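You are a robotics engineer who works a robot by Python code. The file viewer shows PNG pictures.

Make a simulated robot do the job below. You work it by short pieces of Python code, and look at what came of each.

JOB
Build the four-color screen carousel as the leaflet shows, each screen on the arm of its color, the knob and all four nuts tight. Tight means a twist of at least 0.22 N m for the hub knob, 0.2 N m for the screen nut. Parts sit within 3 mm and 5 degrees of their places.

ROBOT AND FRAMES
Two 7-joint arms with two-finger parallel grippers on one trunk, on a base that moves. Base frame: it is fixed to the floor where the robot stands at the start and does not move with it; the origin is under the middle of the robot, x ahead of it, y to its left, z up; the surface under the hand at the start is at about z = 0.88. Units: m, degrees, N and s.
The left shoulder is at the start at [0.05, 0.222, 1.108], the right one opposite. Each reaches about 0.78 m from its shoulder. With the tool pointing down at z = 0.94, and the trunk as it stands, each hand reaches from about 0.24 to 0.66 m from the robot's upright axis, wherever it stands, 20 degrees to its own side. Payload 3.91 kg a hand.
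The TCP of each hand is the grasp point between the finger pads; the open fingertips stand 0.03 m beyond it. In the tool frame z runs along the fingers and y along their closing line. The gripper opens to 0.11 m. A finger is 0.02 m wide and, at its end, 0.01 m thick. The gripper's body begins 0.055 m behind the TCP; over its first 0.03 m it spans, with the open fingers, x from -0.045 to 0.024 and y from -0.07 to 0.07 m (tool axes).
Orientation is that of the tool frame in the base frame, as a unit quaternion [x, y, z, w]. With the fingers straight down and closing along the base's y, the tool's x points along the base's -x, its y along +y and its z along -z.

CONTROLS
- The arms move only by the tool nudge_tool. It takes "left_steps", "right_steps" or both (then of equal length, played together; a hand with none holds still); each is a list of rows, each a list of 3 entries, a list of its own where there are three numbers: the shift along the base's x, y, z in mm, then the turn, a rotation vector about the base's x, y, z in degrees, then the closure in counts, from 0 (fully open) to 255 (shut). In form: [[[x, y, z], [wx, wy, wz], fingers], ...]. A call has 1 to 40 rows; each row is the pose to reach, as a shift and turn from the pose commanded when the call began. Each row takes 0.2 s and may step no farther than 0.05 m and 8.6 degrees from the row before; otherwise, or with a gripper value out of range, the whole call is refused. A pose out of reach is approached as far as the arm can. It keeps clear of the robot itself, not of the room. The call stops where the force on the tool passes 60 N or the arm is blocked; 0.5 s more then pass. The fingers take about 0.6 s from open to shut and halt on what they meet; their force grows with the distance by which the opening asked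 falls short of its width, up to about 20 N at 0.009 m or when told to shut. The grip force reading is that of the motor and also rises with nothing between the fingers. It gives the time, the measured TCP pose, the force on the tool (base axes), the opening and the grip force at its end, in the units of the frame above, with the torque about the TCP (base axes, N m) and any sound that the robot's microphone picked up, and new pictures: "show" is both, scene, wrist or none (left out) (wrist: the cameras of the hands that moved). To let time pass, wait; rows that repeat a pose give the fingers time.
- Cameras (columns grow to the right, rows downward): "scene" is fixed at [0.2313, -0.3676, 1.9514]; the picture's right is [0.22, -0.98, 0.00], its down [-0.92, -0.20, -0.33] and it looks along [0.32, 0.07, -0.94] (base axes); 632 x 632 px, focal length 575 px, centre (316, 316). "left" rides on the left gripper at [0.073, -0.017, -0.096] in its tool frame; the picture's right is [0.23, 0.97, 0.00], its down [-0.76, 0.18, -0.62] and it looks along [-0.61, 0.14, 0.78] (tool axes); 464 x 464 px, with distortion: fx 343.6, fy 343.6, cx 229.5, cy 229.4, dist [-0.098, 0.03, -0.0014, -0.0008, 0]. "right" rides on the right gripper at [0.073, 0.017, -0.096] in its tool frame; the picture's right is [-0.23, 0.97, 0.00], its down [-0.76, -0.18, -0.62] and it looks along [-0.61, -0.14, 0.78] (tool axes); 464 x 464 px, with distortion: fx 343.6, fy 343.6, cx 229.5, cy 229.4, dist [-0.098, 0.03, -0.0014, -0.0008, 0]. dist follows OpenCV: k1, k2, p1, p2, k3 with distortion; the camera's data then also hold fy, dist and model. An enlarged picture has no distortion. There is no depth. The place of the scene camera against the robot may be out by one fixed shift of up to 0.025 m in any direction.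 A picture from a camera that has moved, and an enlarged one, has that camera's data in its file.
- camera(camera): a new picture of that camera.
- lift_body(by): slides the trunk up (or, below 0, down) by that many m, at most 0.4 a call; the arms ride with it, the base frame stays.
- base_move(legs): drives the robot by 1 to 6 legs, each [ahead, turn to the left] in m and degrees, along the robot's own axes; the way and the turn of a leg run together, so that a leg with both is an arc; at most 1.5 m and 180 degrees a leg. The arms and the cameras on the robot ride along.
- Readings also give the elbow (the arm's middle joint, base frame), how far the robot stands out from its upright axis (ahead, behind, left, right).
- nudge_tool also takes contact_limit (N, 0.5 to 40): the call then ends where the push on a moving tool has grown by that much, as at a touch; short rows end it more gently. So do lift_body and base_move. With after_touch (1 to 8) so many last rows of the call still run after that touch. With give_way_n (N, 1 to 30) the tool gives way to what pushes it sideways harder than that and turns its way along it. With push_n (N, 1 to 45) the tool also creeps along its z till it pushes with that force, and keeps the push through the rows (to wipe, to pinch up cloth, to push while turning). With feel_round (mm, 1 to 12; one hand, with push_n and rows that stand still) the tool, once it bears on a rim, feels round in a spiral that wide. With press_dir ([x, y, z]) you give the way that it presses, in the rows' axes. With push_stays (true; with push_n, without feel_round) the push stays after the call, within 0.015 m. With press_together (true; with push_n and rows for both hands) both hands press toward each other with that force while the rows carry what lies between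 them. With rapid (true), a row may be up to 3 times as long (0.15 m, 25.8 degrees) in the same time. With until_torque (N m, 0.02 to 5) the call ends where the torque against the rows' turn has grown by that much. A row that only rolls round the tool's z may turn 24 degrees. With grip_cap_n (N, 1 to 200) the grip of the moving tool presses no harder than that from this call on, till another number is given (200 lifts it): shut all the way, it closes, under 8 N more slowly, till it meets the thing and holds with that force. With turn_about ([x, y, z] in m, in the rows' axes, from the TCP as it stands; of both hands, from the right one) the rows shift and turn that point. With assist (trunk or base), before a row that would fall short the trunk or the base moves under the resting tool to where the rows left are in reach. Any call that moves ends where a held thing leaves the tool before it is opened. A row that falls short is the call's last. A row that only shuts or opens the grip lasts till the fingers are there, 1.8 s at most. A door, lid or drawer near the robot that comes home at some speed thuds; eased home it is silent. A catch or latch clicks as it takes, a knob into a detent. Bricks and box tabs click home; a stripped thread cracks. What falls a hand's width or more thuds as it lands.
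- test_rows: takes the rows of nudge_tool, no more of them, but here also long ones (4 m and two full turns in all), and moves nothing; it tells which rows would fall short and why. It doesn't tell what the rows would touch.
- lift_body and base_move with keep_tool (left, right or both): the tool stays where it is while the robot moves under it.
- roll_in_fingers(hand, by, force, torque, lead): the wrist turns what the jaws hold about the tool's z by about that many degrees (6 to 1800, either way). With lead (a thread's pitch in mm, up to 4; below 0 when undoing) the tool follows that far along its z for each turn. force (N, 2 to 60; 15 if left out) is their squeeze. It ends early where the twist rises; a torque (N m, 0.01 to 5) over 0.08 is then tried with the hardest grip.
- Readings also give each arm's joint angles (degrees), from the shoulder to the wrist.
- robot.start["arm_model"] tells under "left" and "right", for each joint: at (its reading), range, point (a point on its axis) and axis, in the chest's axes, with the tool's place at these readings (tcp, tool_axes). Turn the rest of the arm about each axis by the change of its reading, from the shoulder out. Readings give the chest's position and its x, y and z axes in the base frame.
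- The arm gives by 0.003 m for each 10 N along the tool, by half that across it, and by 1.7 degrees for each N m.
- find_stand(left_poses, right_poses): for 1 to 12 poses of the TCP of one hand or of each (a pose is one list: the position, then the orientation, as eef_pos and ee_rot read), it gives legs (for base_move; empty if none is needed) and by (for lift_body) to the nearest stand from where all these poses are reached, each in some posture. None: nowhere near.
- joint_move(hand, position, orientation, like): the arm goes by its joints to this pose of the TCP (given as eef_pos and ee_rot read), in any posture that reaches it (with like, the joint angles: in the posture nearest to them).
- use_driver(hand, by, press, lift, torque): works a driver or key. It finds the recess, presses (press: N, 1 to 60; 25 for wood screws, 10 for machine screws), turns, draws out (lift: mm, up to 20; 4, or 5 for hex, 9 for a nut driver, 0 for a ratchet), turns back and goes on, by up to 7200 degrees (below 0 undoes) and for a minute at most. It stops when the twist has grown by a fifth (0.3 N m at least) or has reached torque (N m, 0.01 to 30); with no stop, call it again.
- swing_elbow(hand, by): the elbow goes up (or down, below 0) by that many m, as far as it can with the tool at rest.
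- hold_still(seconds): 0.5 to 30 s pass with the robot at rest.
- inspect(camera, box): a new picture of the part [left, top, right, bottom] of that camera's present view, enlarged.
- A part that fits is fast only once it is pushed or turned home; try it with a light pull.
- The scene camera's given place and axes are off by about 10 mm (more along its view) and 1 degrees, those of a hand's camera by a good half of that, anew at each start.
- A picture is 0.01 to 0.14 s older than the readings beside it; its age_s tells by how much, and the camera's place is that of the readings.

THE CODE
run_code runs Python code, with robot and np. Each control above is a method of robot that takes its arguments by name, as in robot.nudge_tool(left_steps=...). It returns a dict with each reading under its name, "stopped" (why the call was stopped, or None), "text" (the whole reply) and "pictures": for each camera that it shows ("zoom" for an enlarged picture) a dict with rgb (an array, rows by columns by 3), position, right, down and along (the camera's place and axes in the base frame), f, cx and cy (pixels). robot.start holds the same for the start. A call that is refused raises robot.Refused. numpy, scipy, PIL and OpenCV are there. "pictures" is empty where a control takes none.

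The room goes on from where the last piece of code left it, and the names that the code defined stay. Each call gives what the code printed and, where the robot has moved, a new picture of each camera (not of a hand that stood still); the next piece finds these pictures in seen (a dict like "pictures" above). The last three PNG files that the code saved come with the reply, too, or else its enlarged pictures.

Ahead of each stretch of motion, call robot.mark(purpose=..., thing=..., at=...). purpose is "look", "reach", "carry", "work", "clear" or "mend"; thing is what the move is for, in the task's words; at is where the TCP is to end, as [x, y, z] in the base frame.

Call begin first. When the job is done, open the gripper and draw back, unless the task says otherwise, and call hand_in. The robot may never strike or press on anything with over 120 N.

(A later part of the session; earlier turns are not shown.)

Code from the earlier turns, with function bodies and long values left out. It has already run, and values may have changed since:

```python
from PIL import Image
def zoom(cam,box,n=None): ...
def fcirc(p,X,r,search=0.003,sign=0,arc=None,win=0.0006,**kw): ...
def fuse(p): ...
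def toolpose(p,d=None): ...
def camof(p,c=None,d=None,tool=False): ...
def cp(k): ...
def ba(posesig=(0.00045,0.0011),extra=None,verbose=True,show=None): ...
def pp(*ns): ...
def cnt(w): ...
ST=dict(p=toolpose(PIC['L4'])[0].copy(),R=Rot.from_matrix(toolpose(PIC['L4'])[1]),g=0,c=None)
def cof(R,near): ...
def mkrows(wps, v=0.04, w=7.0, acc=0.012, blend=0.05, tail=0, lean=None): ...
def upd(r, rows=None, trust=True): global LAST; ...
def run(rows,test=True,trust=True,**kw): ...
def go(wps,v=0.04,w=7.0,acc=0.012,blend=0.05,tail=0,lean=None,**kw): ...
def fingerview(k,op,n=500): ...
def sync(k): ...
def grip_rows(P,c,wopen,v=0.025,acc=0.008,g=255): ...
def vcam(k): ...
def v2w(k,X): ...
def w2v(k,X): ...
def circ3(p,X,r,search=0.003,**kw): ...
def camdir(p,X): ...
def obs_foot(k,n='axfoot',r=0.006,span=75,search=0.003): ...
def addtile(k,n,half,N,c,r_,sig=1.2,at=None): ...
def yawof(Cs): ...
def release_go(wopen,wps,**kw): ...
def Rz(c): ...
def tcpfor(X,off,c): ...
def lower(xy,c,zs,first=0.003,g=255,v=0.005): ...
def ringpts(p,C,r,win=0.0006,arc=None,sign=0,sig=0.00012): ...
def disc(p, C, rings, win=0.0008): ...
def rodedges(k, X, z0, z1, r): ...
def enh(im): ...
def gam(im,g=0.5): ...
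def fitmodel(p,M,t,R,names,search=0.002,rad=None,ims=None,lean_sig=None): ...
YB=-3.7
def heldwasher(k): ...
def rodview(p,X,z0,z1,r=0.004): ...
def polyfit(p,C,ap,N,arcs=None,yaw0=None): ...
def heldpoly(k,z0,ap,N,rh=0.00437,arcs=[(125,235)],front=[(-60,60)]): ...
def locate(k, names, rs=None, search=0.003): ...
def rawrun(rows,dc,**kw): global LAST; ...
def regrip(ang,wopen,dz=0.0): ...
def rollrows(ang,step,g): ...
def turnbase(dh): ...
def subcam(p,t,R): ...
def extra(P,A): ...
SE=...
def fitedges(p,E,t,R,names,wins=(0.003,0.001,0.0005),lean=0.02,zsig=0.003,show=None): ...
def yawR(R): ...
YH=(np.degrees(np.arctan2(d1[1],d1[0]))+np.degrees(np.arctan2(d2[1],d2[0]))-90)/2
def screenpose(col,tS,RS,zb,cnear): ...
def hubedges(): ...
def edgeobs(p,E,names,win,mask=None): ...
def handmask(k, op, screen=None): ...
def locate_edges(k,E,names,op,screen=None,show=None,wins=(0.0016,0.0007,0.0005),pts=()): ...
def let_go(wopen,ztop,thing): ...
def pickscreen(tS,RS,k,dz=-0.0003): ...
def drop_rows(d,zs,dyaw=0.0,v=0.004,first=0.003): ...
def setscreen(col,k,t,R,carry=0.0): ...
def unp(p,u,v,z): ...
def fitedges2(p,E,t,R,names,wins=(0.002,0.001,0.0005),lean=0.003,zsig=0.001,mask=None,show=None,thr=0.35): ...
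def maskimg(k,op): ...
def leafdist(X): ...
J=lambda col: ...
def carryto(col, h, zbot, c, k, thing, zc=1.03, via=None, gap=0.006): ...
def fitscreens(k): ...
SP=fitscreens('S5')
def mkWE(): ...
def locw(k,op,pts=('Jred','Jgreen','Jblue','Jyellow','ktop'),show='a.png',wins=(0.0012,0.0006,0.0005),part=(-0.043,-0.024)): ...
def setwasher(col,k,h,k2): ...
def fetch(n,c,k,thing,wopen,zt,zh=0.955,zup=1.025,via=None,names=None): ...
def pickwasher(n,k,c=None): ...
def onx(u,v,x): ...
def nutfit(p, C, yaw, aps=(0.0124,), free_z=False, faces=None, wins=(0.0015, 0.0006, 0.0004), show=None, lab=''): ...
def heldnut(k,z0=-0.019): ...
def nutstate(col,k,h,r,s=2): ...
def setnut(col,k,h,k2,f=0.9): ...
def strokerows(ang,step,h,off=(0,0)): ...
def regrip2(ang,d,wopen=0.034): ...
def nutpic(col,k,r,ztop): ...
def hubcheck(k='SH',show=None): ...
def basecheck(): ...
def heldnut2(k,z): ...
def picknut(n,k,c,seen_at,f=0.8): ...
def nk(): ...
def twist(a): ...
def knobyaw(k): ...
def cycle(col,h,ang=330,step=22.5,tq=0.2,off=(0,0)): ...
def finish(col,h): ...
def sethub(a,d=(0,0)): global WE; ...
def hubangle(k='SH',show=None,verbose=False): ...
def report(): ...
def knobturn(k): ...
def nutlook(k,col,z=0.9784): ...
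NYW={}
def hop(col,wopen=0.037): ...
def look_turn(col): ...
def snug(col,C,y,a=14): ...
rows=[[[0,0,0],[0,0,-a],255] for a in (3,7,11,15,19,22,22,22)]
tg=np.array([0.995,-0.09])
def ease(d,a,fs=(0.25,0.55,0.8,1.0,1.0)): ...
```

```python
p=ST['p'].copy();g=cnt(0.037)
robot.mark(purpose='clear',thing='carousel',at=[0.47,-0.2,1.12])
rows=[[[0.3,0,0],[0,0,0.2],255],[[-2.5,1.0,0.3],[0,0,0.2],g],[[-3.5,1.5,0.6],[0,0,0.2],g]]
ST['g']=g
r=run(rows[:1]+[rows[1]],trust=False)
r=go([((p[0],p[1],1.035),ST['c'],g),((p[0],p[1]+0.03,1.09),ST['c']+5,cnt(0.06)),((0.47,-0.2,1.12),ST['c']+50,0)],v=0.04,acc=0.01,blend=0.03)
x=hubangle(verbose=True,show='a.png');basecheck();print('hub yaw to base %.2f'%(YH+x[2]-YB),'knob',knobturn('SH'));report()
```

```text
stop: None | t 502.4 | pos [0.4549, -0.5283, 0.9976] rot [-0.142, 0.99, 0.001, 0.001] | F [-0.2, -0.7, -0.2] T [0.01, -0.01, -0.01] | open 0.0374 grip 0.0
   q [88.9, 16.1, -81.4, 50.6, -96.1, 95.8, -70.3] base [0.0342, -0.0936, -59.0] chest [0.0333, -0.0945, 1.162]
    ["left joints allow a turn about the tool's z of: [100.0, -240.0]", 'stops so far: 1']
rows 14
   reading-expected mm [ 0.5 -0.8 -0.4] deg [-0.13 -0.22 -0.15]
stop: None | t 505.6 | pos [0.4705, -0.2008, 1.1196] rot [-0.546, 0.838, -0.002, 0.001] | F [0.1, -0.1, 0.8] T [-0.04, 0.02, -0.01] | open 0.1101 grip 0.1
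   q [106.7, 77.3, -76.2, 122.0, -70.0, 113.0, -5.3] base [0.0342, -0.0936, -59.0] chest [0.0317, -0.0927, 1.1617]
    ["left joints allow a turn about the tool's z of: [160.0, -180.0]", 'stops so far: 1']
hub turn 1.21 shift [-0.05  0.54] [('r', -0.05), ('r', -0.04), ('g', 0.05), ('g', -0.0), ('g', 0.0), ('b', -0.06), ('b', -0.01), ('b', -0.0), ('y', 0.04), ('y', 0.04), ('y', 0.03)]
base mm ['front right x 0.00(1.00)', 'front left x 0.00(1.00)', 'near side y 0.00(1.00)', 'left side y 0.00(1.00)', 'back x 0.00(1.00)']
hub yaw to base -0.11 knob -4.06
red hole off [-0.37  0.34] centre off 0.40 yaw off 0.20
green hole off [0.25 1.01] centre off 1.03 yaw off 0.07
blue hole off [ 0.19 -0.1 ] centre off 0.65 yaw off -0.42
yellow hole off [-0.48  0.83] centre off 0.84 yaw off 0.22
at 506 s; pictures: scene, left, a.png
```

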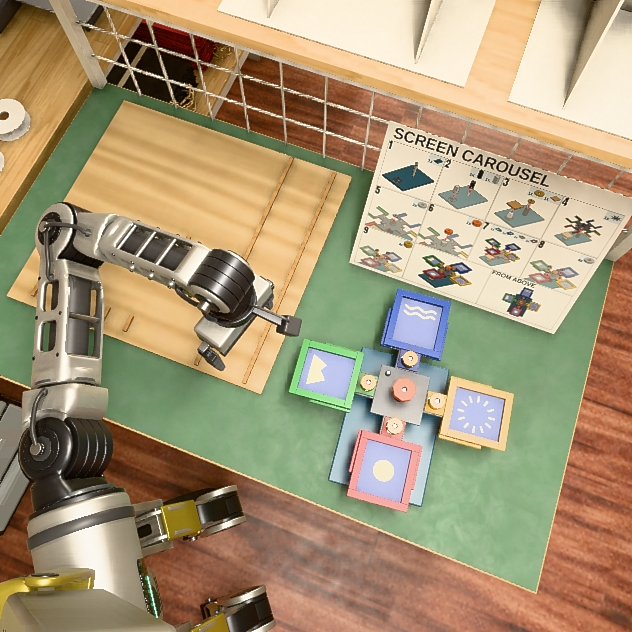

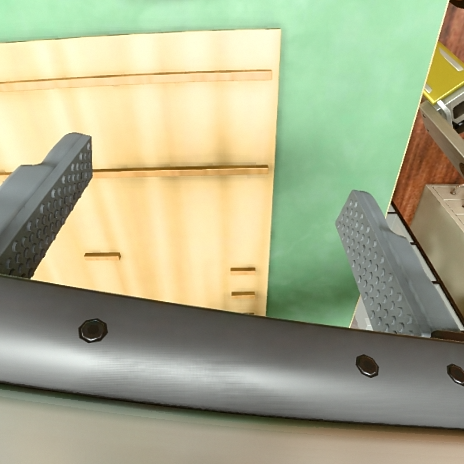

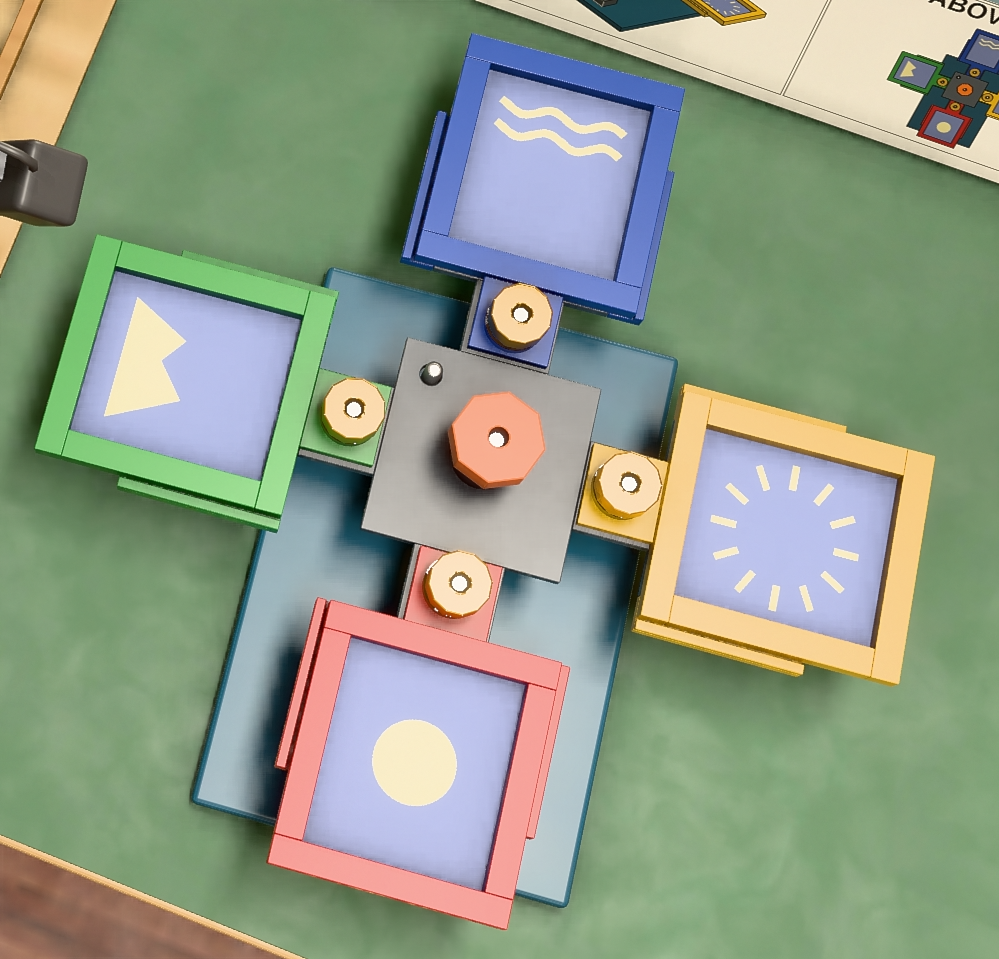

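```python
x=hubangle();ims=[]
p=cp('SH')
for col in ('red','green','blue','yellow'):
    C=np.r_[J(col)[:2],0.979];C=fcirc(p,C,0.0124,0.001)[0];y,ap,fr=polyfit(p,C,0.0124,12)
    print(col,'nut yaw to hub now %.1f (%.2f), at 491 s %.1f'%((y-x[2])%30,fr,(NYW[col]+1.15)%30))
q=cp('L99');C=fcirc(q,np.array([0.3981,-0.4647,0.979]),0.00437,0.002)[0];print('red nut at 396 s',(polyfit(q,C,0.0128,12,[(150,300)])[0]+0.17)%30)
for col in ('red','green','blue','yellow'):
    print(col,end=' ');fitedges2(p,SE,SP[col][0],SP[col][1],['oy+','oy-','iy+','iy-','io','it','oo'],wins=(0.0007,0.0005),lean=0.02,zsig=0.0005)
s=robot.camera(camera='scene')['pictures']['scene']['rgb'];s0=robot.start['pictures']['scene']['rgb']
Image.fromarray(np.hstack([s0,s])).save('a.png')
z=zoom('scene',[345,335,465,455]);Image.fromarray(z['rgb']).save('b.png')
```

```text
hub turn 1.21 shift [-0.05  0.54] 11
red nut yaw to hub now 27.0 (0.80), at 491 s 26.4
green nut yaw to hub now 8.1 (0.91), at 491 s 7.8
blue nut yaw to hub now 27.8 (0.84), at 491 s 27.5
yellow nut yaw to hub now 20.8 (0.80), at 491 s 20.5
red nut at 396 s 27.281824804235193
red edges {'oy+': '-0.04(75)', 'oy-': '0.12(75)', 'iy+': '0.12(64)', 'iy-': '-0.13(64)', 'io': '0.47(58)', 'it': '-0.05(58)', 'oo': '-0.05(78)'}
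  t [ 397.93 -465.99  952.32] yaw -3.47 up [-0.17  0.09]
green edges {'oy+': '-0.16(75)', 'oy-': '0.01(75)', 'iy+': '0.20(64)', 'iy-': '-0.06(64)', 'io': '0.23(58)', 'it': '-0.05(58)', 'oo': '-0.06(78)'}
  t [ 462.01 -409.34  952.27] yaw -93.54 up [ 0.53 -0.77]
blue edges {'oy+': '-0.24(75)', 'oy-': '0.08(75)', 'iy+': '0.16(64)', 'iy-': '-0.12(64)', 'io': '-0.01(58)', 'it': '0.00(58)', 'oo': '0.04(78)'}
  t [ 518.06 -474.14  952.15] yaw 175.98 up [-0.28 -0.08]
yellow edges {'oy+': '0.00(75)', 'oy-': '0.07(75)', 'iy+': '-0.00(64)', 'iy-': '-0.04(64)', 'io': '0.00(58)', 'it': '0.01(58)', 'oo': '-0.02(78)'}
  t [ 453.74 -529.14  952.16] yaw 86.45 up [0.15 0.23]
at 506 s; pictures: a.png, b.png
```

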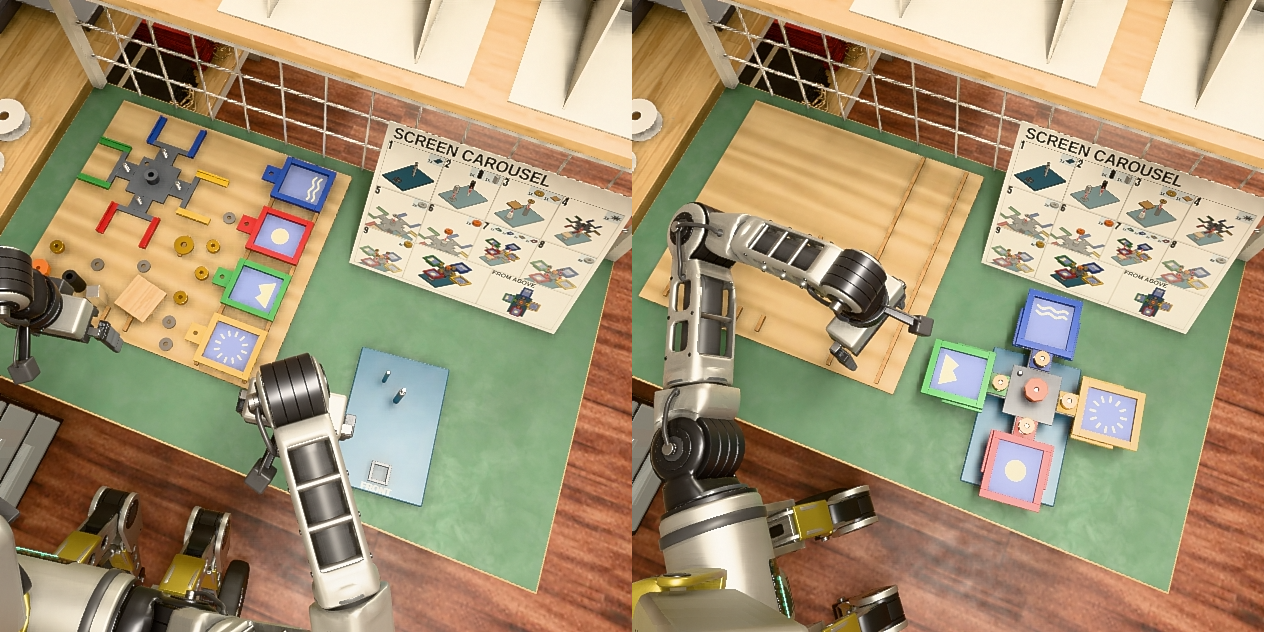

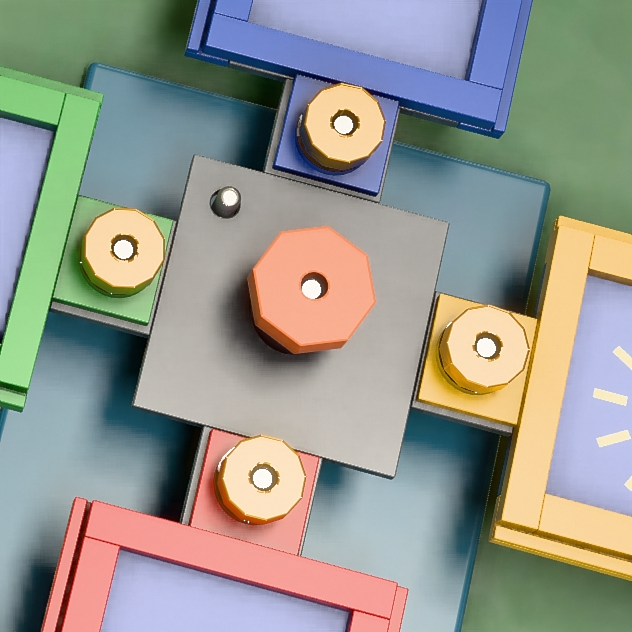

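Request:
hand_in()

```text
Handed in.
```

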